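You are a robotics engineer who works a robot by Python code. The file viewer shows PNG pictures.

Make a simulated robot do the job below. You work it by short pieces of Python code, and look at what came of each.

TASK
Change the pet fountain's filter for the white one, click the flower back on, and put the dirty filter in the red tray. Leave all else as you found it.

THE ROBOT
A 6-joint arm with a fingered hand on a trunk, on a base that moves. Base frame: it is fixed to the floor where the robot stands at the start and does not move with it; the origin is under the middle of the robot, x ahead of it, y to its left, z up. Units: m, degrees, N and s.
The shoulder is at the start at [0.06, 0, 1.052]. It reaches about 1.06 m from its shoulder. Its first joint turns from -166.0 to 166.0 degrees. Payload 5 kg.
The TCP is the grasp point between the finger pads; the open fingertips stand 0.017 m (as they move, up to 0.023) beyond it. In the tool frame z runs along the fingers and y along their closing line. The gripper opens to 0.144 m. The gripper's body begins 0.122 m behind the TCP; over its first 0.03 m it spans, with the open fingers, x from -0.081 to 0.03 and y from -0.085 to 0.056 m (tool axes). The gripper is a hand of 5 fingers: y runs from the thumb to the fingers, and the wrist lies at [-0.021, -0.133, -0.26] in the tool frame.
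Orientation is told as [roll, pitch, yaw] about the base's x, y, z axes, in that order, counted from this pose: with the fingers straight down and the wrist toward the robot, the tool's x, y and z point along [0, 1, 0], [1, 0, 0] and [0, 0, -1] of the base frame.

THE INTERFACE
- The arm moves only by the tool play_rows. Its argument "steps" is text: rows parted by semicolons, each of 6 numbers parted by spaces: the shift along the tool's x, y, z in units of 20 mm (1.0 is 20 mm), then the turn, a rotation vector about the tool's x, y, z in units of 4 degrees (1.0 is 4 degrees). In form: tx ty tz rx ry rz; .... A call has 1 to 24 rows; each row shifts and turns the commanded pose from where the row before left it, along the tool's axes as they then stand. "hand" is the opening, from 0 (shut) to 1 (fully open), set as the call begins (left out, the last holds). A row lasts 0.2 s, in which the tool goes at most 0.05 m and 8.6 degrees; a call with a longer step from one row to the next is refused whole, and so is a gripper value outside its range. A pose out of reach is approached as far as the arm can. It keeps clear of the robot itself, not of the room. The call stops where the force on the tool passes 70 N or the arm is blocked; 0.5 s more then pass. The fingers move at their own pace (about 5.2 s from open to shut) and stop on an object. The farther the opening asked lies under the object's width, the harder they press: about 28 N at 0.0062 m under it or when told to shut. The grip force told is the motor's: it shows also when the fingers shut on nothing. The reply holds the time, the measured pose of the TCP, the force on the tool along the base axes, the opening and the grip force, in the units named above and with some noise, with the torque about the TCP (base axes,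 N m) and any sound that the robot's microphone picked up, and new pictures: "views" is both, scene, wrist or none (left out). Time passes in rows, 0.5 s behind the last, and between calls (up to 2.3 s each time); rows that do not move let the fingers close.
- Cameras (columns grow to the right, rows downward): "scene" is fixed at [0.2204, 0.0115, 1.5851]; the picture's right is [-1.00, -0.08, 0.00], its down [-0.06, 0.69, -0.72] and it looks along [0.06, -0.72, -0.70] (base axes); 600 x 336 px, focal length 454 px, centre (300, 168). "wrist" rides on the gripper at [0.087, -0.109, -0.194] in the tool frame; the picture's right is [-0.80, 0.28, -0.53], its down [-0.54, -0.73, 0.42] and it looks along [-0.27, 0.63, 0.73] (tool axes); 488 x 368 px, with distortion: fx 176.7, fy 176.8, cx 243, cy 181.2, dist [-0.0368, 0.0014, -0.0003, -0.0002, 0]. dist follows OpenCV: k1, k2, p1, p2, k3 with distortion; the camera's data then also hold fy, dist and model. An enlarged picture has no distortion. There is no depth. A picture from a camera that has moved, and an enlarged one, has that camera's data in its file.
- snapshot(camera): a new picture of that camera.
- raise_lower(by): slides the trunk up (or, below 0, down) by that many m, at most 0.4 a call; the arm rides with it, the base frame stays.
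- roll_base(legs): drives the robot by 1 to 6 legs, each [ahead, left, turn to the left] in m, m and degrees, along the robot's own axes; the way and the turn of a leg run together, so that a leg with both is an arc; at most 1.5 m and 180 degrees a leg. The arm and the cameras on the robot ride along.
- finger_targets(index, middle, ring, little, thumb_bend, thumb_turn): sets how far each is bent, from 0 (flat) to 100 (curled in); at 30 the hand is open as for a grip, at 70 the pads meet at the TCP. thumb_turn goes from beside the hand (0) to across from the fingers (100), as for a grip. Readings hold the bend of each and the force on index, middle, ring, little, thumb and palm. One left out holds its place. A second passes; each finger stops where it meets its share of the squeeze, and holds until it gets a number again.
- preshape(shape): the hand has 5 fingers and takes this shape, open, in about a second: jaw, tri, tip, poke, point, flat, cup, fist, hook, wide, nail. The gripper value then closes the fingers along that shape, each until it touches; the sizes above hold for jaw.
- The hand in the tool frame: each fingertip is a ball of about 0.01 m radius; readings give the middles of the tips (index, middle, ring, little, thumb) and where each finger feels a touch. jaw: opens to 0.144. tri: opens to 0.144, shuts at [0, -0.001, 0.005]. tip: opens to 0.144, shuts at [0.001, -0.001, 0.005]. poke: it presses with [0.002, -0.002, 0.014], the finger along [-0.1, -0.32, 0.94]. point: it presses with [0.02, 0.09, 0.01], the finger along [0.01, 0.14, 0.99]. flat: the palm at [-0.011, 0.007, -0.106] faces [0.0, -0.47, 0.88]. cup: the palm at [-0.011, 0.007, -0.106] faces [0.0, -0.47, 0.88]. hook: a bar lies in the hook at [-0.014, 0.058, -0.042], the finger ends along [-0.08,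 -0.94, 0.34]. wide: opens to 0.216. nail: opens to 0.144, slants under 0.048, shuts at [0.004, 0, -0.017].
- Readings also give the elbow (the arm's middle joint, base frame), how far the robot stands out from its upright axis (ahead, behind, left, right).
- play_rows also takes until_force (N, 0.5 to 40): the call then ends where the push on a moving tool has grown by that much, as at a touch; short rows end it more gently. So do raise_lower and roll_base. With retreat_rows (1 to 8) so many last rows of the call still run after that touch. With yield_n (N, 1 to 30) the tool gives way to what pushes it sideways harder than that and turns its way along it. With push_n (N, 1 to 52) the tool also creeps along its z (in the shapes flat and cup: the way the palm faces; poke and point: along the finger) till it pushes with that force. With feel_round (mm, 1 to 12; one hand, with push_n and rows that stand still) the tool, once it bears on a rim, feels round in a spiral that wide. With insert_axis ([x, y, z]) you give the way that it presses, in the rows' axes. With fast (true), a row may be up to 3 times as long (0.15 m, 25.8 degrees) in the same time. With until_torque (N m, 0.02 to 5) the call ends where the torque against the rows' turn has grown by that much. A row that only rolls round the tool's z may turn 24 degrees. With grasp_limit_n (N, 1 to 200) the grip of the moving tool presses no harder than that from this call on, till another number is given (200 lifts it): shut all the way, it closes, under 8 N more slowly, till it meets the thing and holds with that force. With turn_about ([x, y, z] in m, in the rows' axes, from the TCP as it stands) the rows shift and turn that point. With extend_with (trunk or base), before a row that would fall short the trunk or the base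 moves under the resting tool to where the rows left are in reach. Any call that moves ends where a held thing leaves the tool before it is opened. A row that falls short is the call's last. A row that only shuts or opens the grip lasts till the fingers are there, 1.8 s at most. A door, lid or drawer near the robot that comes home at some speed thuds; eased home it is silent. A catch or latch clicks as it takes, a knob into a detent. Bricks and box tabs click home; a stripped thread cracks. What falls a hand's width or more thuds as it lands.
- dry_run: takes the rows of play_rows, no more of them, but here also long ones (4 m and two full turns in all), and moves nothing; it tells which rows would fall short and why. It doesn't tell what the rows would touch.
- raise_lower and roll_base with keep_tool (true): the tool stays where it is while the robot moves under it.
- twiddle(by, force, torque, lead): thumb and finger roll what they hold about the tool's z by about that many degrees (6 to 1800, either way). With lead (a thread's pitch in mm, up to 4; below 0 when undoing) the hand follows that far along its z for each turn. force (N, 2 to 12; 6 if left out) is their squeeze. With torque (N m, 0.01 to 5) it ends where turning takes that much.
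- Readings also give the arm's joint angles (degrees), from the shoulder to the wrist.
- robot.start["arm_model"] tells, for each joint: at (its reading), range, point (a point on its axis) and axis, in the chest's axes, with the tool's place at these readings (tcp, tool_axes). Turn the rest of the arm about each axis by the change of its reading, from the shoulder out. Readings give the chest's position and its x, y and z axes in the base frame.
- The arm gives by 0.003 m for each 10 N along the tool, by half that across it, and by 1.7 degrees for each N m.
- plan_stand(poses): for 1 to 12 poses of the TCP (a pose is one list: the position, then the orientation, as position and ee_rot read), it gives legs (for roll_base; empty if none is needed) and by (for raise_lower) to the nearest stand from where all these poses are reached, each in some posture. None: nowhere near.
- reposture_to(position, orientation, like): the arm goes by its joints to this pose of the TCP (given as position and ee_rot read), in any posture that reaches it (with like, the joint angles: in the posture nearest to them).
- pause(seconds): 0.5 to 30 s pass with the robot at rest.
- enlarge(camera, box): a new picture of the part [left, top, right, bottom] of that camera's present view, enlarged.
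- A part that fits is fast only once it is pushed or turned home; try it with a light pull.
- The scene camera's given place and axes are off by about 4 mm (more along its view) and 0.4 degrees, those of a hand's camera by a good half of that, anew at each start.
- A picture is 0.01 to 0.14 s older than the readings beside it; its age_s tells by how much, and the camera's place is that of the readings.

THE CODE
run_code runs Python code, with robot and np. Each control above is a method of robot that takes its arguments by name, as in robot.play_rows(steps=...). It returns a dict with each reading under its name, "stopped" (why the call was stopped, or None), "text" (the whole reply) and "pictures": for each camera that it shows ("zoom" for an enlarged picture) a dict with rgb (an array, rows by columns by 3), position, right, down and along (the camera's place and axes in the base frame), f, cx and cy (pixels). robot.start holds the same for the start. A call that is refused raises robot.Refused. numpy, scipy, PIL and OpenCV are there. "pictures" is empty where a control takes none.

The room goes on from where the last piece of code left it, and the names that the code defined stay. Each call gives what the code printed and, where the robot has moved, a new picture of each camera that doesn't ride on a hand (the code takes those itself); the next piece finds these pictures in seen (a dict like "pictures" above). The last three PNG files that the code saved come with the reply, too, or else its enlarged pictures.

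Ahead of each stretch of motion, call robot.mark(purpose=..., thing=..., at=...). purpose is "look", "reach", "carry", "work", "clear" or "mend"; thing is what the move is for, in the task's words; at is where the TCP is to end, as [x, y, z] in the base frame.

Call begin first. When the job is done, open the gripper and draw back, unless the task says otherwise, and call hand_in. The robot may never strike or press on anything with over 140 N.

Request:
begin()

```text
The code runs in /workdir/runs/start0.
t: 0.0
position: [0.0117, -0.4638, 0.9304]
ee_rot: [0.1, 0.0, 0.0]
force: [-0.5, 0.1, 0.0]
ft_torque: [-0.04, -0.02, 0.01]
width: 0.1436
gripper_force: 0.1
shape: jaw
bend: [30.0, 30.0, 30.0, 30.0, 30.0, 97.0]
finger forces: [0.0, 0.1, 0.1, 0.0, 0.0, 0.0]
fingertips: [[0.0093, 0.0818, 0.0049], [-0.0161, 0.0819, 0.006], [-0.0397, 0.0831, 0.0004], [-0.0616, 0.0801, -0.0264], [0.0001, -0.0829, 0.003]]
joint angles: [110.5, 18.3, 0.0, 103.6, 8.8, 90.4, -151.7]
elbow: [0.0076, -0.137, 1.3763]
trunk travel left (down, up): [-0.461, 0.129]
robot x, y, heading: [-0.0003, -0.0012, -0.0]
stands out: [0.319, 0.319, 0.319, 0.553]
chest position: [0.0002, -0.0011, 1.0508]
chest axes: [[1.0, 0.0, 0.0008], [0.0, 1.0, 0.001], [-0.0008, -0.001, 1.0]]
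at 0 s; pictures: scene
```

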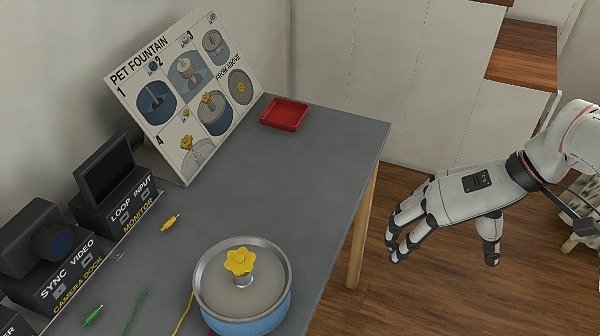

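```python
from PIL import Image
import json
print({k:v for k,v in robot.start.items() if k not in('pictures','text')})
def save(p,name,scale=1):
    im=Image.fromarray(np.asarray(p['rgb']).astype('uint8'))
    if scale!=1: im=im.resize((int(im.width*scale),int(im.height*scale)),Image.LANCZOS)
    im.save(name)
r=robot.enlarge(camera='scene',box=[95,0,275,190]); save(r['pictures']['zoom'],'a.png'); print(r['pictures']['zoom']['rgb'].shape)
r=robot.enlarge(camera='scene',box=[170,215,320,336]); save(r['pictures']['zoom'],'b.png')
r=robot.snapshot(camera='wrist'); save(r['pictures']['wrist'],'c.png',2)
print({k:v for k,v in r['pictures']['wrist'].items() if k!='rgb'})
```

```text
{'stopped': None, 't': 0.0, 'position': [0.0117, -0.4638, 0.9304], 'ee_rot': [0.1, 0.0, 0.0], 'force': [-0.5, 0.1, 0.0], 'ft_torque': [-0.04, -0.02, 0.01], 'width': 0.1436, 'gripper_force': 0.1, 'shape': 'jaw', 'bend': [30.0, 30.0, 30.0, 30.0, 30.0, 97.0], 'finger forces': [0.0, 0.1, 0.1, 0.0, 0.0, 0.0], 'fingertips': [[0.0093, 0.0818, 0.0049], [-0.0161, 0.0819, 0.006], [-0.0397, 0.0831, 0.0004], [-0.0616, 0.0801, -0.0264], [0.0001, -0.0829, 0.003]], 'joint angles': [110.5, 18.3, 0.0, 103.6, 8.8, 90.4, -151.7], 'elbow': [0.0076, -0.137, 1.3763], 'trunk travel left (down, up)': [-0.461, 0.129], 'robot x, y, heading': [-0.0003, -0.0012, -0.0], 'stands out': [0.319, 0.319, 0.319, 0.553], 'chest position': [0.0002, -0.0011, 1.0508], 'chest axes': [[1.0, 0.0, 0.0008], [0.0, 1.0, 0.001], [-0.0008, -0.001, 1.0]], 'arm_model': {'at': [110.45, 18.33, 0.0, 103.64, 8.81, 90.43, -151.69], 'range': [[-164.0, 164.0], [-84.0, 118.0], [0.0, 0.0], [2.0, 147.0], [-164.0, 164.0], [-164.0, 164.0], [-172.0, 172.0]], 'point': [[0.0607, 0.0009, -0.1714], [0.0608, 0.001, 0.0002], [0.0492, -0.0302, 0.101], [0.0092, -0.1377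, 0.3238], [-0.037, -0.2615, 0.2877], [-0.1198, -0.4834, 0.1402], [-0.0777, -0.4834, 0.0843]], 'axis': [[-0.0008, -0.001, -1.0], [0.937, -0.3494, -0.0004], [0.0, 0.0, 0.0], [0.937, -0.3494, -0.0004], [-0.2968, -0.7953, -0.5286], [0.6288, -0.7625, -0.1521], [0.6012, -0.0007, -0.7991]], 'slides': [False, False, False, False, False, False, False], 'tcp': [0.0133, -0.4623, -0.1201], 'tool_axes': [[0.0, 1.0, -0.0009], [1.0, 0.0, -0.0008], [-0.0008, -0.0009, -1.0]]}}
(336, 600, 3)
{'position': array([-0.0959, -0.3773,  1.1244]), 'right': array([ 0.2833, -0.7971,  0.5333]), 'down': array([-0.7252, -0.5419, -0.4248]), 'along': array([ 0.6275, -0.2664, -0.7316]), 'f': 176.7, 'cx': 243.0, 'cy': 181.2, 'fy': 176.8, 'dist': array([-0.0368,  0.0014, -0.0003, -0.0002,  0.    ]), 'model': 'radial', 'age_s': 0.079}
at 0 s; pictures: a.png, b.png, c.png
```

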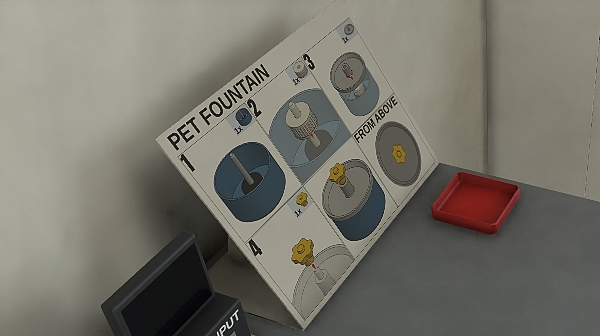

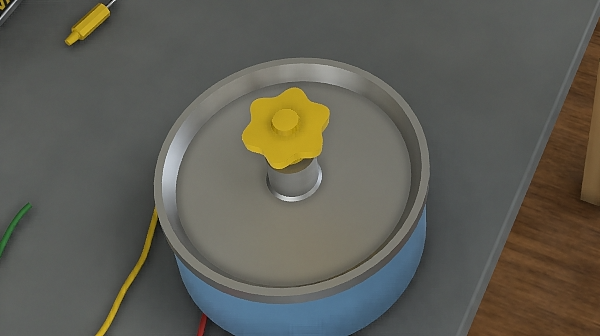

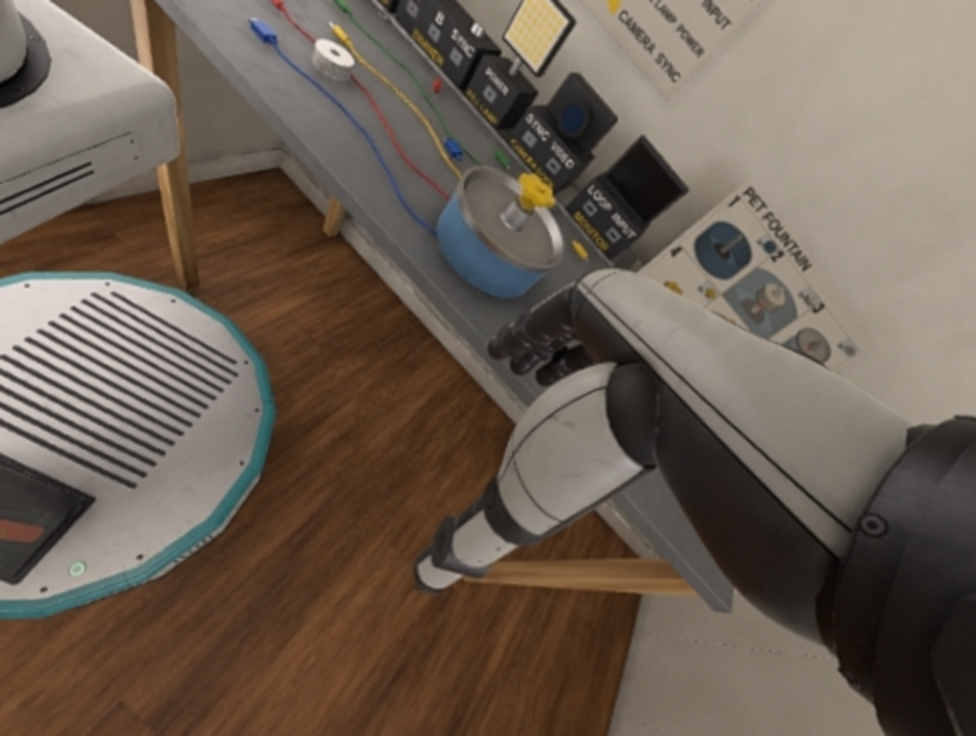

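```python
r=robot.enlarge(camera='scene',box=[115,50,215,130]); save(r['pictures']['zoom'],'a.png',2)
r=robot.enlarge(camera='scene',box=[170,5,270,110]); save(r['pictures']['zoom'],'b.png',2)
r=robot.enlarge(camera='scene',box=[150,85,250,185]); save(r['pictures']['zoom'],'c.png',2)
print({k:v for k,v in r['pictures']['zoom'].items() if k!='rgb'})
```

```text
{'position': array([0.2204, 0.0115, 1.5851]), 'right': array([-0.9968, -0.08  ,  0.    ]), 'down': array([-0.0557,  0.6937, -0.7181]), 'along': array([ 0.0575, -0.7158, -0.6959]), 'f': 1524.3, 'cx': 636.0, 'cy': 278.9, 'age_s': 0.067}
at 0 s; pictures: a.png, b.png, c.png
```

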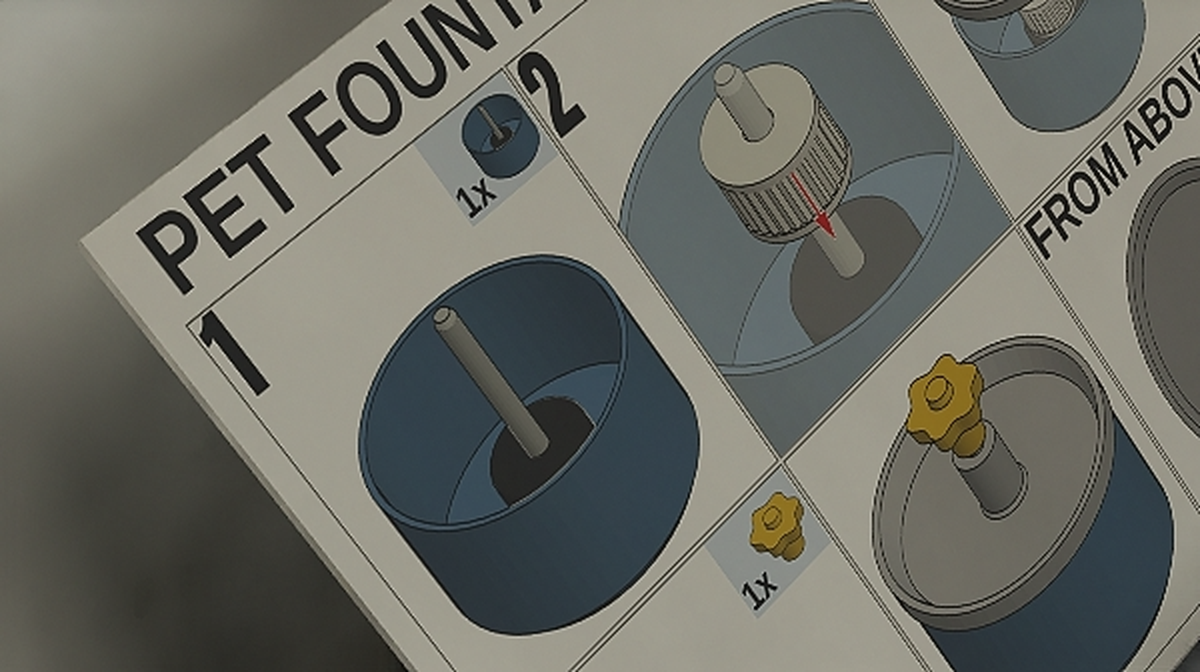

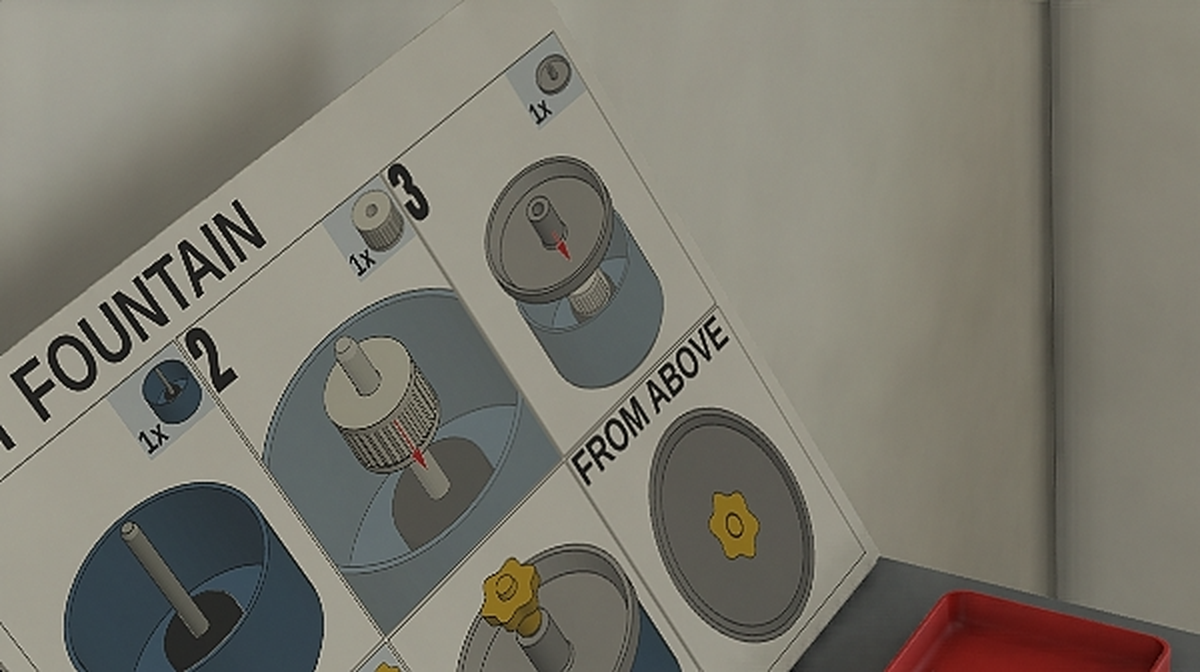

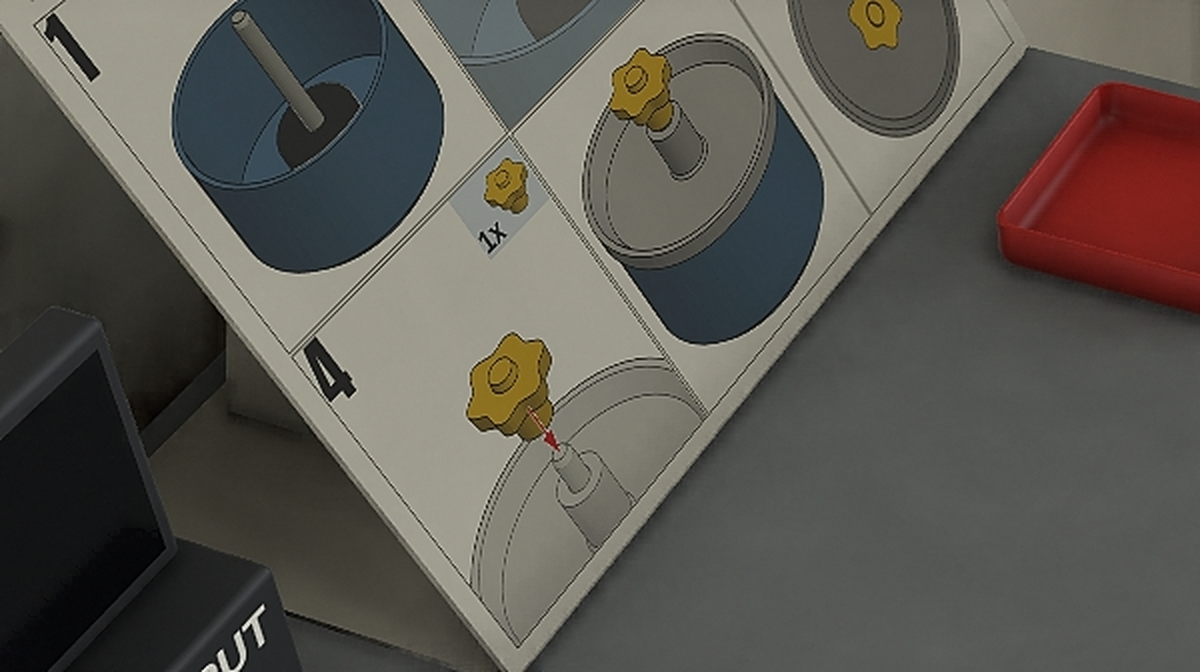

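```python
import cv2
from scipy.spatial.transform import Rotation as Rot
P={}
def zoom(cam,box,name,scale=2):
    r=robot.enlarge(camera=cam,box=box); p=r['pictures']['zoom']; P[name]=p; save(p,name+'.png',scale); return p
def ray(p,u,v):
    f=p['f']; fy=p.get('fy',f)
    if 'dist' in p and p['dist'] is not None:
        K=np.array([[f,0,p['cx']],[0,fy,p['cy']],[0,0,1]])
        x,y=cv2.undistortPointsIter(np.array([[[u,v]]],float),K,np.array(p['dist'],float),None,None,(3,100,1e-9))[0,0]
    else: x,y=(u-p['cx'])/f,(v-p['cy'])/fy
    d=np.array(p['along'])+x*np.array(p['right'])+y*np.array(p['down'])
    return np.array(p['position'],float),d/np.linalg.norm(d)
def onz(p,u,v,z):
    o,d=ray(p,u,v); return o+d*(z-o[2])/d[2]
def tri(*obs):
    A=np.zeros((3,3));b=np.zeros(3);rs=[ray(*o) for o in obs]
    for o,d in rs:
        M=np.eye(3)-np.outer(d,d);A+=M;b+=M@o
    X=np.linalg.solve(A,b)
    return X,[np.linalg.norm(np.cross(X-o,d)) for o,d in rs]
def proj(p,X):
    X=np.atleast_2d(X)-np.array(p['position']); 
    x=X@np.array(p['right']);y=X@np.array(p['down']);z=X@np.array(p['along'])
    x=x/z;y=y/z
    if p.get('dist') is not None:
        k1,k2,p1,p2,k3=p['dist'];r2=x*x+y*y;s=1+k1*r2+k2*r2**2+k3*r2**3
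        x,y=x*s+2*p1*x*y+p2*(r2+2*x*x),y*s+p1*(r2+2*y*y)+2*p2*x*y
    return np.stack([p['cx']+p['f']*x,p['cy']+p.get('fy',p['f'])*y],1)
P['s0']=robot.snapshot(camera='scene')['pictures']['scene']
P['w0']=robot.snapshot(camera='wrist')['pictures']['wrist']
zoom('scene',[180,228,305,336],'s_f')
p=zoom('wrist',[205,75,305,155],'w_f'); print(p['rgb'].shape,{k:v for k,v in p.items() if k!='rgb'})
zoom('wrist',[110,0,230,90],'w_n');
```

```text
(372, 488, 3) {'position': array([-0.0959, -0.3773,  1.1244]), 'right': array([ 0.2833, -0.7971,  0.5333]), 'down': array([-0.7252, -0.5419, -0.4248]), 'along': array([ 0.6275, -0.2664, -0.7316]), 'f': 804.4, 'cx': 188.0, 'cy': 491.8, 'age_s': 0.079}
at 0 s; pictures: s_f.png, w_f.png, w_n.png
```

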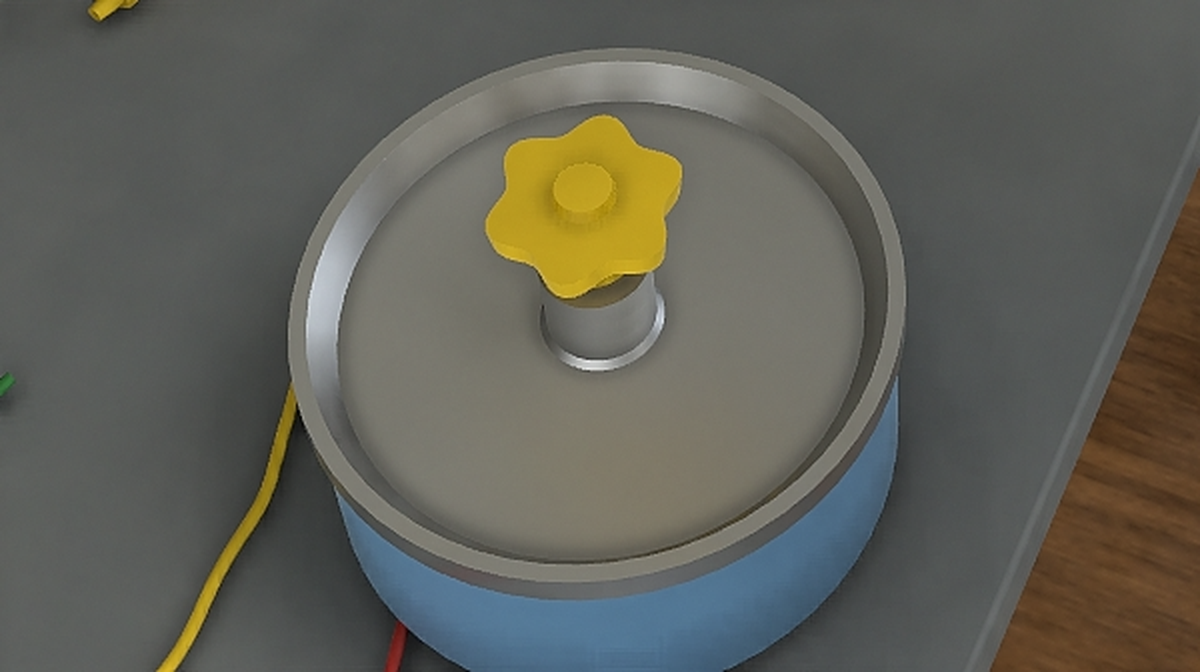

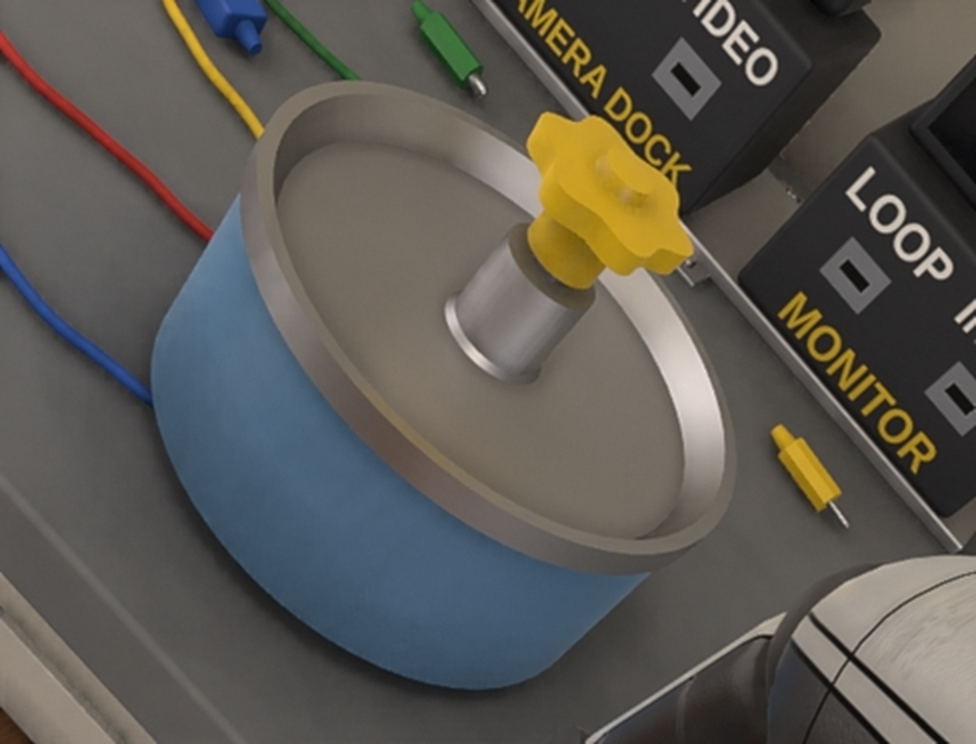

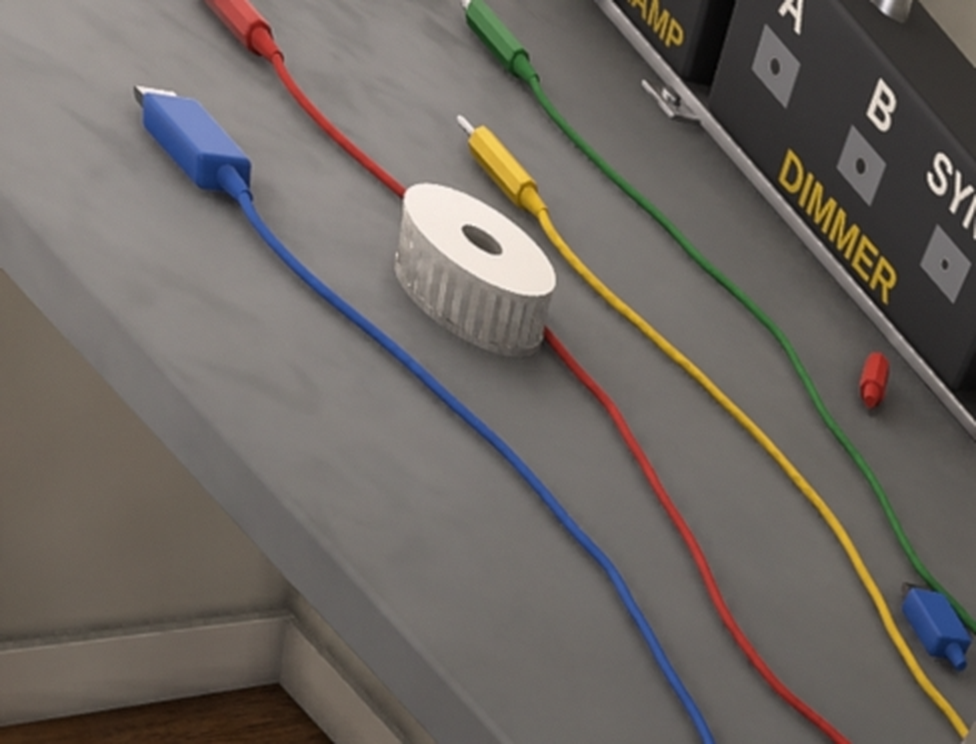

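```python
sf,wf,wn,s0,w0=[P[k] for k in('s_f','w_f','w_n','s0','w0')]
print('flower knob top',tri((sf,582/2,187/2),(wf,628/2,172/2)))
print('boss base',tri((sf,603/2,319/2),(wf,497/2,333/2)))
print('yellow plug tail',tri((sf,95/2,14/2),(wf,778/2,431/2)))
print('green plug tip',tri((s0,102,306),(wf,481/2,93/2)))
from scipy.optimize import least_squares
def fitcircle(obs,x0):
    # obs: list of (p,[(u,v)...]); horizontal circle x,y,z,r
    def res(q):
        o=[]
        for p,pts in obs:
            for u,v in pts:
                X=onz(p,u,v,q[2]); o.append(np.hypot(X[0]-q[0],X[1]-q[1])-q[3])
        return np.array(o)
    s=least_squares(res,x0); return s.x.round(4),np.abs(s.fun).max().round(4)
h=lambda L:[(a/2,b/2) for a,b in L]
print('lid rim outer top',fitcircle([(sf,h([(620,47),(289,340),(906,290),(560,583),(400,125),(830,122),(350,495),(800,492)])),(wf,h([(360,81),(258,175),(736,460),(630,555),(420,460),(310,340),(480,117)]))],[0.35,-0.35,0.85,0.085]))
for z in (0.72,0.74,0.76,0.78):
    print(z,'tray',onz(s0,284,116,z).round(3),'corner',onz(s0,391,123,z).round(3),'edge',onz(s0,304,335,z).round(3),'filter top',onz(wn,482/2,239/2,z+0.03).round(3))
```

```text
flower knob top (array([ 0.35949223, -0.42905404,  0.93406655]), [np.float64(2.9423873690854387e-05), np.float64(2.9423873690847262e-05)])
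boss base (array([ 0.35907503, -0.42790033,  0.87244184]), [np.float64(0.0014826771694905413), np.float64(0.001482677169490624)])
yellow plug tail (array([ 0.56766617, -0.57270848,  0.80724298]), [np.float64(0.00041395426510838404), np.float64(0.00041395426510830316)])
green plug tip (array([ 0.62596845, -0.38955339,  0.80590357]), [np.float64(0.00055887835419647), np.float64(0.0005588783541963963)])
lid rim outer top (array([ 0.3596, -0.4289,  0.8816,  0.0883]), np.float64(0.0024))
0.72 tray [ 0.36  -1.106  0.72 ] corner [ 0.031 -1.097  0.72 ] edge [ 0.246 -0.404  0.72 ] filter top [ 0.652 -0.005  0.75 ]
0.74 tray [ 0.357 -1.08   0.74 ] corner [ 0.035 -1.072  0.74 ] edge [ 0.245 -0.394  0.74 ] filter top [ 0.612 -0.024  0.77 ]
0.76 tray [ 0.354 -1.054  0.76 ] corner [ 0.04  -1.046  0.76 ] edge [ 0.245 -0.385  0.76 ] filter top [ 0.572 -0.044  0.79 ]
0.78 tray [ 0.35  -1.028  0.78 ] corner [ 0.044 -1.02   0.78 ] edge [ 0.244 -0.375  0.78 ] filter top [ 0.532 -0.064  0.81 ]
at 0 s; pictures: none, as the robot has not moved
```

```python
zoom('scene',[192,240,292,296],'s_fl')
zoom('wrist',[225,70,305,130],'w_fl')
zoom('scene',[235,86,335,142],'s_tr');
```

```text
at 0 s; pictures: s_fl.png, w_fl.png, s_tr.png
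```

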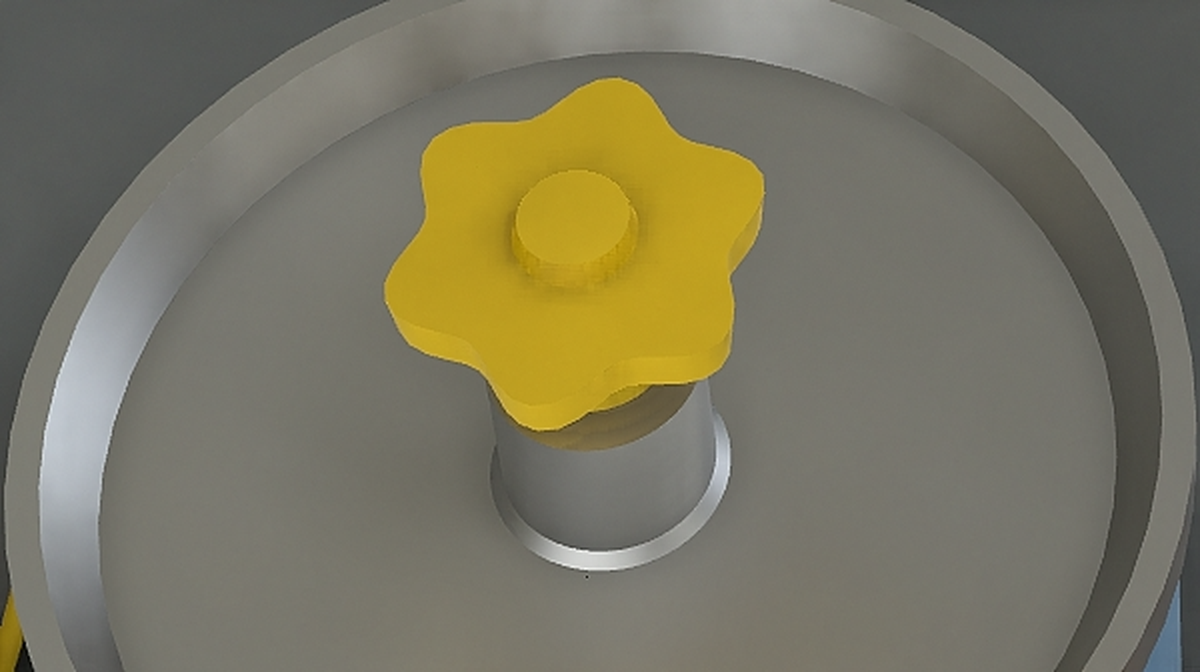

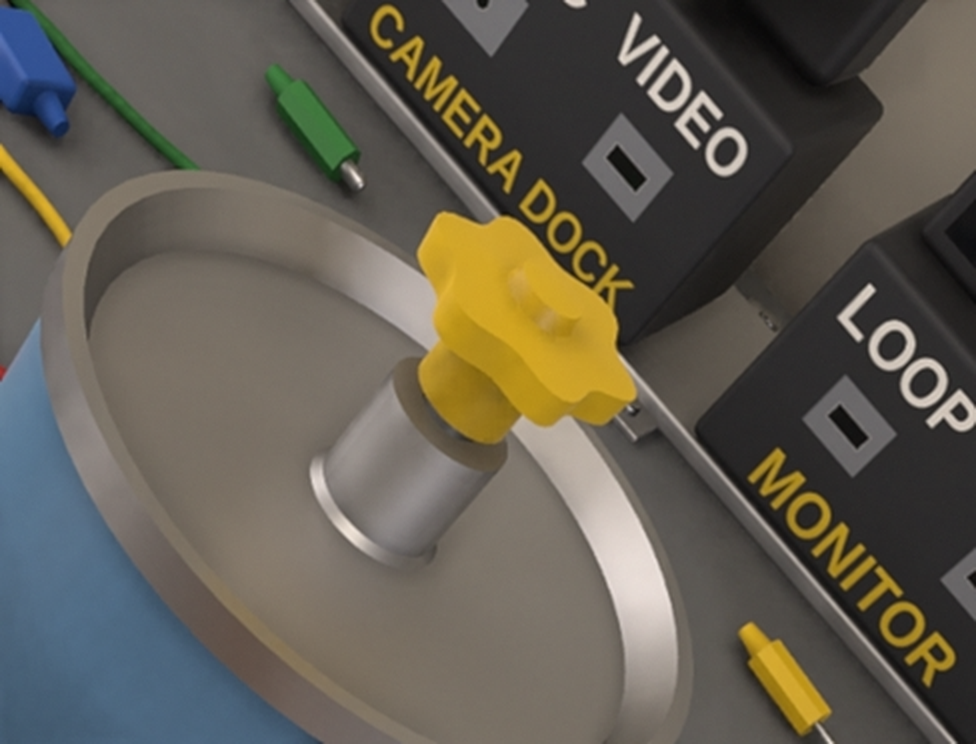

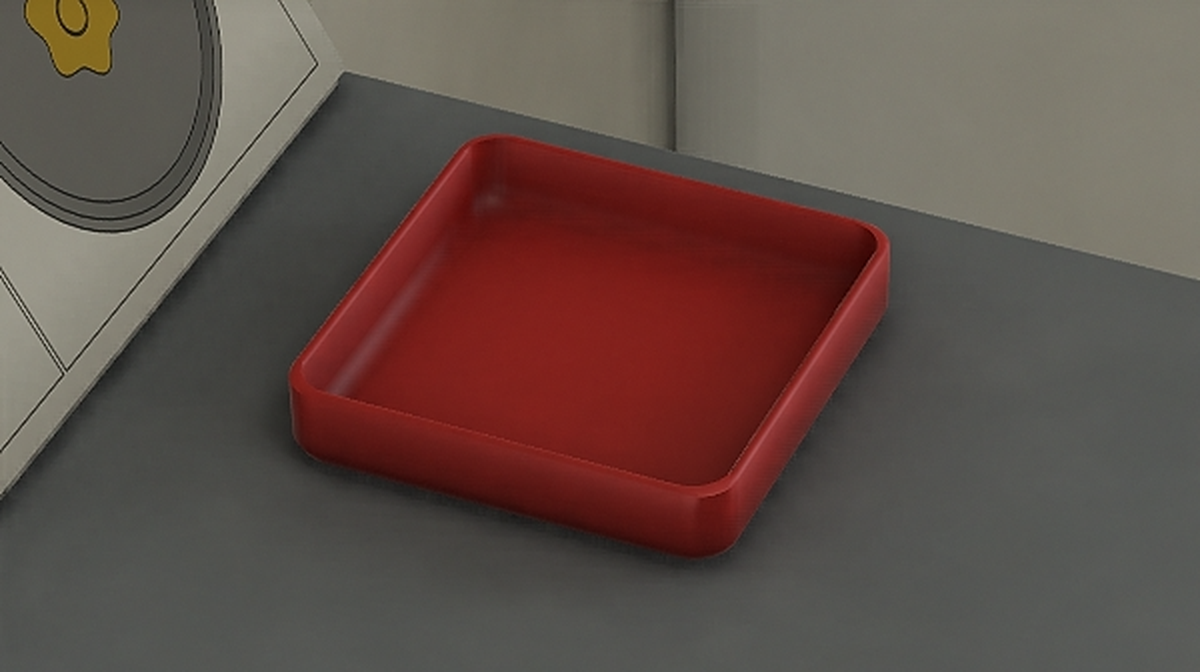

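```python
sfl,wfl,stra=P['s_fl'],P['w_fl'],P['s_tr']
AX=np.array([0.3595,-0.429])
def fitzr(p,pts,ax,z0=0.9):
    s=least_squares(lambda q:[np.linalg.norm(onz(p,u,v,q[0])[:2]-ax)-q[1] for u,v in pts],[z0,0.02]); return s.x.round(4),np.abs(s.fun).max().round(4)
print('knob',fitzr(sfl,h([(577,170),(516,222),(630,212),(570,265)]),AX,0.93))
lob=h([(618,79),(759,170),(722,346),(531,405),(385,289),(436,136)])
print('lobes',fitzr(sfl,lob,AX,0.93))
for u,v in lob:
    d=onz(sfl,u,v,0.928)[:2]-AX; print(np.linalg.norm(d).round(4),np.degrees(np.arctan2(d[1],d[0])).round(1))
for u,v in h([(678,135),(729,272),(622,362),(472,341),(425,215),(533,119)]):
    d=onz(sfl,u,v,0.928)[:2]-AX; print('valley',np.linalg.norm(d).round(4),np.degrees(np.arctan2(d[1],d[0])).round(1))
print('tube top',fitzr(sfl,h([(590,451),(520,432),(660,428),(695,385)]),AX))
print('tube bottom',fitzr(sfl,h([(600,551),(520,520),(690,515),(715,455)]),AX,0.87))
print('tube foot',fitzr(sfl,h([(600,571),(491,475),(731,455),(690,540)]),AX,0.87))
print('w tube top',fitzr(wfl,h([(393,380),(410,358),(430,445),(485,472),(507,452)]),AX))
print('w hub bottom',fitzr(wfl,h([(419,370),(428,400),(455,430),(485,443),(503,436)]),AX))
print('w tube foot',fitzr(wfl,h([(310,475),(335,527),(375,557),(415,567)]),AX,0.87))
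print('w bowl bottom',fitzr(wf,h([(153,390),(200,520),(300,625),(400,677),(490,688)]),AX,0.8))
# disc thickness
X=onz(sfl,531/2,405/2,0.928)
for dz in (0.006,0.007,0.008): print(dz,proj(sfl,X-[0,0,dz])*2)
for z in (0.82,0.825):
    C=np.array([onz(stra,u,v,z) for u,v in h([(478,127),(900,228),(722,505),(278,388)])]); print(C.round(3),C.mean(0))
for z in (0.825,0.83,0.835):
    pts=h([(403,200),(425,183),(556,280),(535,296),(450,270),(510,220)])
    s=least_squares(lambda q:[np.linalg.norm(onz(wn,u,v,z)[:2]-q[:2])-q[2] for u,v in pts],[0.49,-0.08,0.03]); print(z,s.x.round(4),np.abs(s.fun).max())
    print('  bottom',fitzr(wn,h([(395,265),(420,305),(470,342),(515,356),(540,348)]),s.x[:2],0.8))
print(robot.plan_stand(poses=[[0.36,-0.429,1.0,0,0,20],[0.36,-0.429,0.84,0,0,20],[0.49,-0.085,0.82,0,0,20],[0.347,-0.98,0.83,0,0,-50],[0.347,-0.98,0.92,0,0,-50]])['text'])
```

```text
knob (array([0.934 , 0.0081]), np.float64(0.0003))
lobes (array([0.9287, 0.0281]), np.float64(0.0007))
0.0287 -92.6
0.0283 -149.5
0.0284 146.6
0.0273 87.1
0.0275 21.5
0.0287 -35.2
valley 0.0228 -121.0
valley 0.023 171.8
valley 0.0218 117.6
valley 0.0211 56.6
valley 0.0225 -7.2
valley 0.0228 -64.4
tube top (array([0.8985, 0.016 ]), np.float64(0.0002))
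tube bottom (array([0.8716, 0.0161]), np.float64(0.0003))
tube foot (array([0.8694, 0.018 ]), np.float64(0.0001))
w tube top (array([0.8998, 0.0158]), np.float64(0.0005))
w hub bottom (array([0.9039, 0.0118]), np.float64(0.0004))
w tube foot (array([0.8711, 0.017 ]), np.float64(0.0006))
w bowl bottom (array([0.8053, 0.0813]), np.float64(0.0004))
0.006 [[534.88164484 428.60354725]]
0.007 [[535.57311512 432.53283728]]
0.008 [[536.26333015 436.45499432]]
[[ 0.38  -1.066  0.82 ]
 [ 0.276 -1.033  0.82 ]
 [ 0.309 -0.927  0.82 ]
 [ 0.413 -0.961  0.82 ]] [ 0.34443729 -0.99654478  0.82      ]
[[ 0.379 -1.059  0.825]
 [ 0.276 -1.026  0.825]
 [ 0.308 -0.921  0.825]
 [ 0.412 -0.954  0.825]] [ 0.34362669 -0.98995711  0.825     ]
0.825 [ 0.4987 -0.0801  0.0293] 0.0032090771339229295
  bottom (array([0.8029, 0.0276]), np.float64(0.0011))
0.83 [ 0.4887 -0.0851  0.0288] 0.00315549635048714
  bottom (array([0.8082, 0.0271]), np.float64(0.0011))
0.835 [ 0.4788 -0.09    0.0283] 0.0031018973923458842
  bottom (array([0.8136, 0.0267]), np.float64(0.0011))
legs: [[-0.075, -0.375, 0.0]]
by: -0.1
at 0 s; pictures: scene
```

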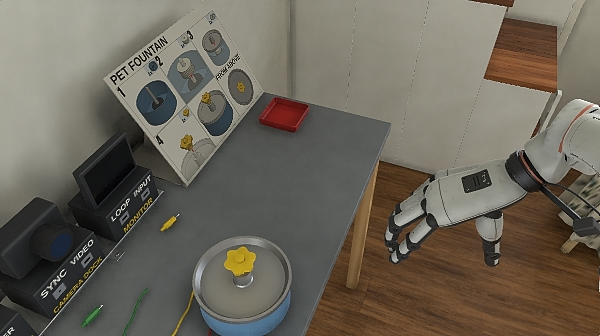

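```python
AM=robot.start['arm_model']
R0=np.array([[0,1,0],[1,0,0],[0,0,-1.]]).T
def Rof(rpy): return Rot.from_euler('xyz',rpy,degrees=True).as_matrix()@R0
def rpy_of(R): return Rot.from_matrix(R@R0.T).as_euler('xyz',degrees=True)
def fk(q):
    R=np.eye(3);t=np.zeros(3);pts=[]
    for i in range(7):
        a=np.array(AM['axis'][i]);p=np.array(AM['point'][i]); pts.append(R@p+t)
        if np.linalg.norm(a)<.5: continue
        Ri=Rot.from_rotvec(a/np.linalg.norm(a)*np.radians(q[i]-AM['at'][i])).as_matrix()
        t=t+R@(p-Ri@p);R=R@Ri
    return R@np.array(AM['tcp'])+t,R@np.array(AM['tool_axes']).T,np.array(pts)
lo=np.array([r[0] for r in AM['range']])-1e-6;hi=np.array([r[1] for r in AM['range']])+1e-6
def ik(pos,rpy,base,q0,cz=1.0508):
    Rb=Rot.from_euler('z',base[2],degrees=True).as_matrix();o=np.array([base[0],base[1],cz])
    pt=Rb.T@(np.array(pos)-o);Rt=Rb.T@Rof(rpy)
    def res(q):
        p,R,_=fk(q);return np.r_[p-pt,0.3*Rot.from_matrix(R@Rt.T).as_rotvec()]
    s=least_squares(res,np.clip(q0,lo+1e-7,hi-1e-7),bounds=(lo,hi),x_scale=50.)
    return s.x,np.linalg.norm(s.fun),(fk(s.x)[2]@Rb.T+o)
np.set_printoptions(suppress=True,precision=4,linewidth=170)
q0=np.array(robot.start['joint angles'])
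for base in ([-0.125,-0.36,52],):
    q=q0
    for nm,pos,yaw in (('fl hi',[.36,-.429,1.0],56),('fl',[.36,-.429,.925],56),('filt',[.36,-.429,.84],56),('filt',[.36,-.429,.84],26),('filt',[.36,-.429,.84],-4),('hi',[.36,-.429,1.0],-4),('park',[.30,-.68,.83],-4),('park',[.30,-.68,.83],26),('park',[.30,-.68,.83],56),('new',[.49,-.085,.82],56),('new',[.49,-.085,.82],20),('new',[.49,-.085,.82],-17),('tray',[.344,-.995,.83],-17),('tray',[.344,-.995,.83],-40),('tray',[.344,-.995,.83],-62),('trayhi',[.344,-.995,.92],-62)):
        q,e,pts=ik(pos,[0,0,yaw],base,q); print(nm,yaw,q.round(0),round(e,4),'elbow',pts[3].round(2),'wrist',pts[5].round(2))
from PIL import ImageDraw
im=Image.fromarray(w0['rgb']).resize((976,736));d=ImageDraw.Draw(im)
th=np.linspace(0,2*np.pi,60)
for c,col in(((0,0),'white'),((-0.125,-0.36),'lime')):
    X=np.c_[c[0]+.319*np.cos(th),c[1]+.319*np.sin(th),0*th]
    d.line([tuple(x) for x in proj(w0,X)*2],fill=col,width=2)
im.save('a.png')
print(onz(s0,565,252,0),onz(s0,352,288,0),onz(s0,599,335,0),onz(s0,320,335,0))
```

```text
fl hi 56 [  84.    5.    0.  110.   17.   81. -127.] 0.0 elbow [-0.03 -0.35  1.4 ] wrist [ 0.3  -0.55  1.26]
fl 56 [  84.   10.    0.  115.   24.   72. -131.] 0.0 elbow [-0.   -0.36  1.39] wrist [ 0.3  -0.55  1.19]
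filt 56 [  84.   19.    0.  118.   32.   62. -138.] 0.0 elbow [ 0.04 -0.39  1.37] wrist [ 0.3  -0.55  1.1 ]
filt 26 [  82.   10.    0.  131.   54.   39. -119.] 0.0 elbow [-0.   -0.36  1.39] wrist [ 0.25 -0.51  1.1 ]
filt -4 [ 74.   3.   0. 139.  76.  13. -97.] 0.0005 elbow [-0.03 -0.33  1.4 ] wrist [ 0.23 -0.44  1.1 ]
hi -4 [ 74. -14.   0. 130.  13.  35. -43.] 0.0 elbow [-0.13 -0.29  1.4 ] wrist [ 0.23 -0.44  1.26]
park -4 [ 108.   20.    0.  119.   52.   38. -113.] 0.0 elbow [-0.   -0.44  1.37] wrist [ 0.17 -0.69  1.09]
park 26 [ 110.   28.    0.  105.   31.   63. -133.] 0.0 elbow [ 0.02 -0.48  1.34] wrist [ 0.19 -0.76  1.09]
park 56 [ 108.   37.    0.   91.   11.   85. -154.] 0.0 elbow [ 0.05 -0.51  1.31] wrist [ 0.24 -0.8   1.09]
new 56 [  41.   30.    0.  104.   48.   35. -101.] 0.0 elbow [ 0.12 -0.27  1.34] wrist [ 0.43 -0.21  1.08]
new 20 [ 34.  24.   0. 114.  37.   5. -40.] 0.0098 elbow [ 0.08 -0.25  1.36] wrist [ 0.37 -0.16  1.07]
new -17 [ 23.  27.   0. 109. 129. -35. -76.] 0.0 elbow [ 0.08 -0.22  1.35] wrist [ 0.36 -0.07  1.08]
tray -17 [118.  61.   0.  48.  20.  59. -83.] 0.0 elbow [ 0.05 -0.61  1.19] wrist [ 0.21 -0.98  1.09]
tray -40 [115.  53.   0.  63.  17.  37. -51.] 0.0 elbow [ 0.05 -0.58  1.23] wrist [ 0.23 -0.93  1.09]
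tray -62 [111.  50.   0.  69. -12.  29.  -0.] 0.0 elbow [ 0.07 -0.56  1.25] wrist [ 0.26 -0.89  1.09]
trayhi -62 [111.  44.   0.  65. -14.  39.  -4.] 0.0 elbow [ 0.05 -0.55  1.28] wrist [ 0.26 -0.89  1.18]
[-0.8028 -1.2011  0.    ] [ 0.0925 -0.9574  0.    ] [-0.8029 -0.8356  0.    ] [ 0.2089 -0.7544  0.    ]
at 0 s; pictures: a.png
```

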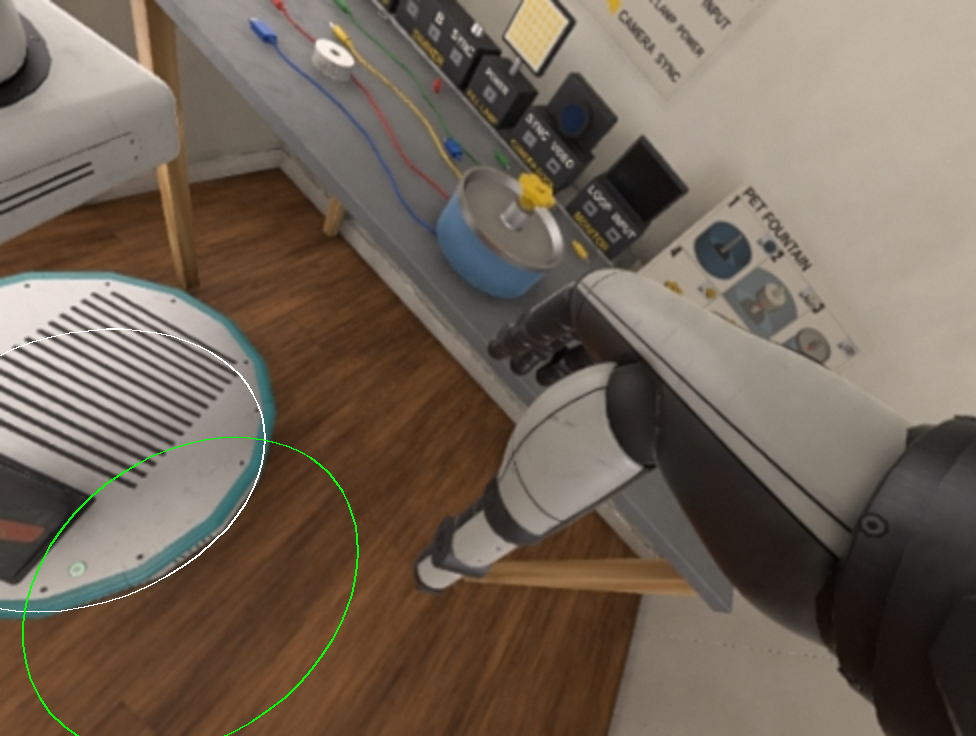

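```python
th=np.radians(52);V=np.array([[np.sin(th),-(1-np.cos(th))],[1-np.cos(th),np.sin(th)]])/th
leg=np.linalg.solve(V,[-0.125,-0.36]);print(leg)
robot.mark(purpose='reach',thing='flower',at=[0.248,-0.636,0.93])
r=robot.roll_base(legs=[[float(leg[0]),float(leg[1]),52]]);print(r['text']);last=r
print({k:v for k,v in r['pictures']['scene'].items() if k!='rgb'})
P['s1']=r['pictures']['scene']
P['w1']=robot.snapshot(camera='wrist')['pictures']['wrist'];save(P['w1'],'w1.png',2);save(P['s1'],'s1.png',2)
```

```text
[-0.2797 -0.2782]
t: 2.8
position: [0.2445, -0.6368, 0.9293]
ee_rot: [0.1, -0.1, 52.2]
force: [0.4, -0.2, -0.4]
ft_torque: [-0.02, -0.01, 0.0]
width: 0.1436
gripper_force: 0.1
shape: jaw
bend: [30.0, 30.0, 30.0, 30.0, 30.0, 97.0]
finger forces: [0.1, 0.1, 0.0, 0.1, 0.1, 0.0]
fingertips: [[0.0093, 0.0818, 0.0049], [-0.0161, 0.0819, 0.006], [-0.0397, 0.0831, 0.0004], [-0.0616, 0.0801, -0.0264], [0.0001, -0.0829, 0.003]]
joint angles: [110.4, 18.3, 0.0, 103.7, 8.8, 90.5, -151.7]
elbow: [-0.0163, -0.439, 1.3751]
trunk travel left (down, up): [-0.461, 0.129]
robot x, y, heading: [-0.1269, -0.363, 52.4]
stands out: [0.319, 0.319, 0.319, 0.552]
chest position: [-0.1286, -0.3634, 1.0511]
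chest axes: [[0.6134, 0.7898, 0.0006], [-0.7898, 0.6134, 0.0008], [0.0002, -0.0009, 1.0]]
{'position': array([0.2204, 0.0115, 1.5851]), 'right': array([-0.9968, -0.08  ,  0.    ]), 'down': array([-0.0557,  0.6937, -0.7181]), 'along': array([ 0.0575, -0.7158, -0.6959]), 'f': 453.7, 'cx': 300.0, 'cy': 168.0, 'age_s': 0.07}
at 3 s; pictures: scene, w1.png, s1.png
```

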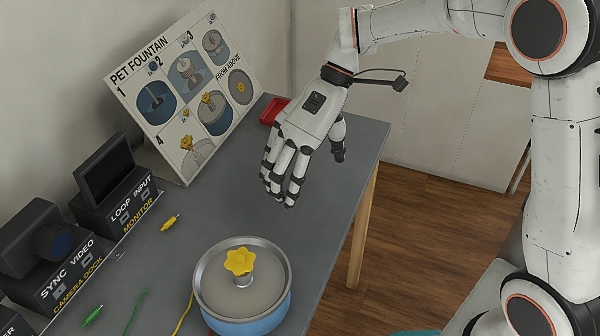

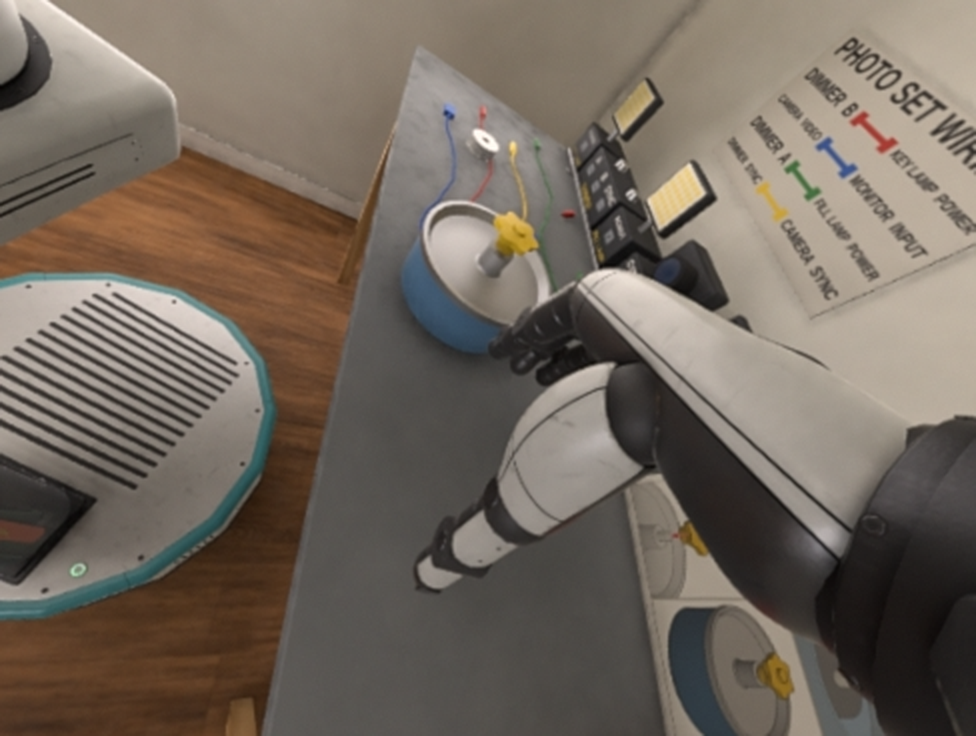

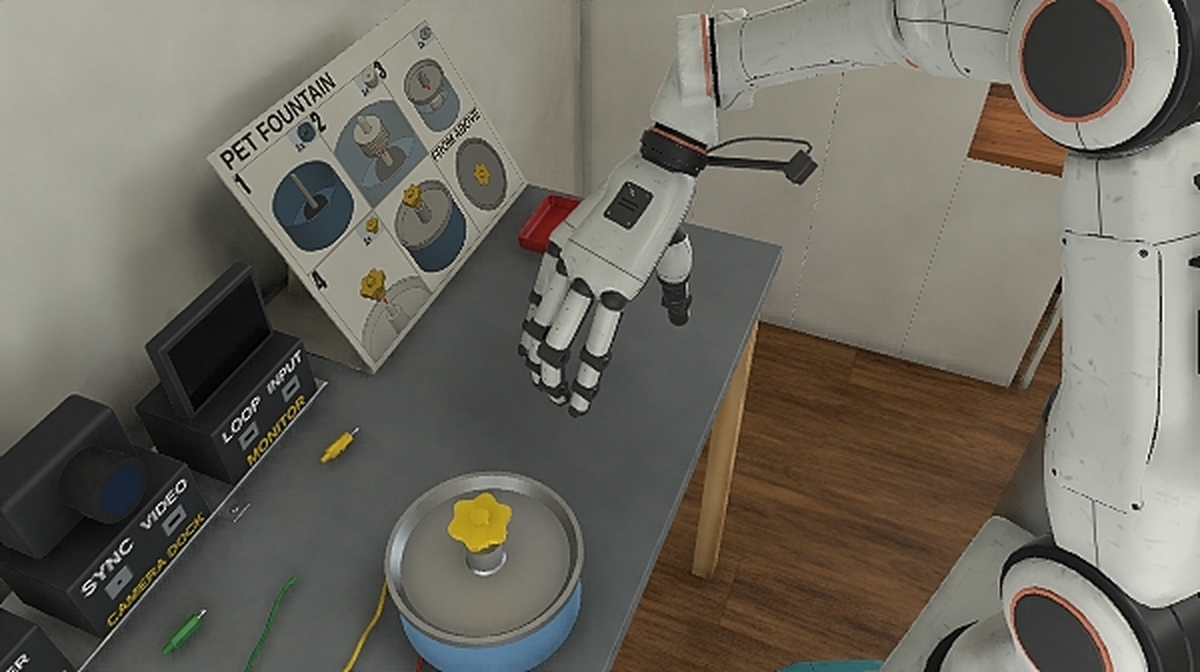

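```python
zoom('wrist',[212,92,292,152],'w1_fl')
zoom('wrist',[202,42,282,102],'w1_n')
zoom('scene',[245,130,365,215],'s1_h')
def pose(r): return np.array(r['position']),Rof(r['ee_rot'])
p,R=pose(last)
print(proj(P['s1_h'],p+np.array(last['fingertips'])@R.T)*2)
```

```text
[[476.8472 585.3059]
 [402.2195 536.6464]
 [330.5228 477.0209]
 [271.8822 353.1624]
 [870.9324 224.6676]]
at 3 s; pictures: w1_fl.png, w1_n.png, s1_h.png
```

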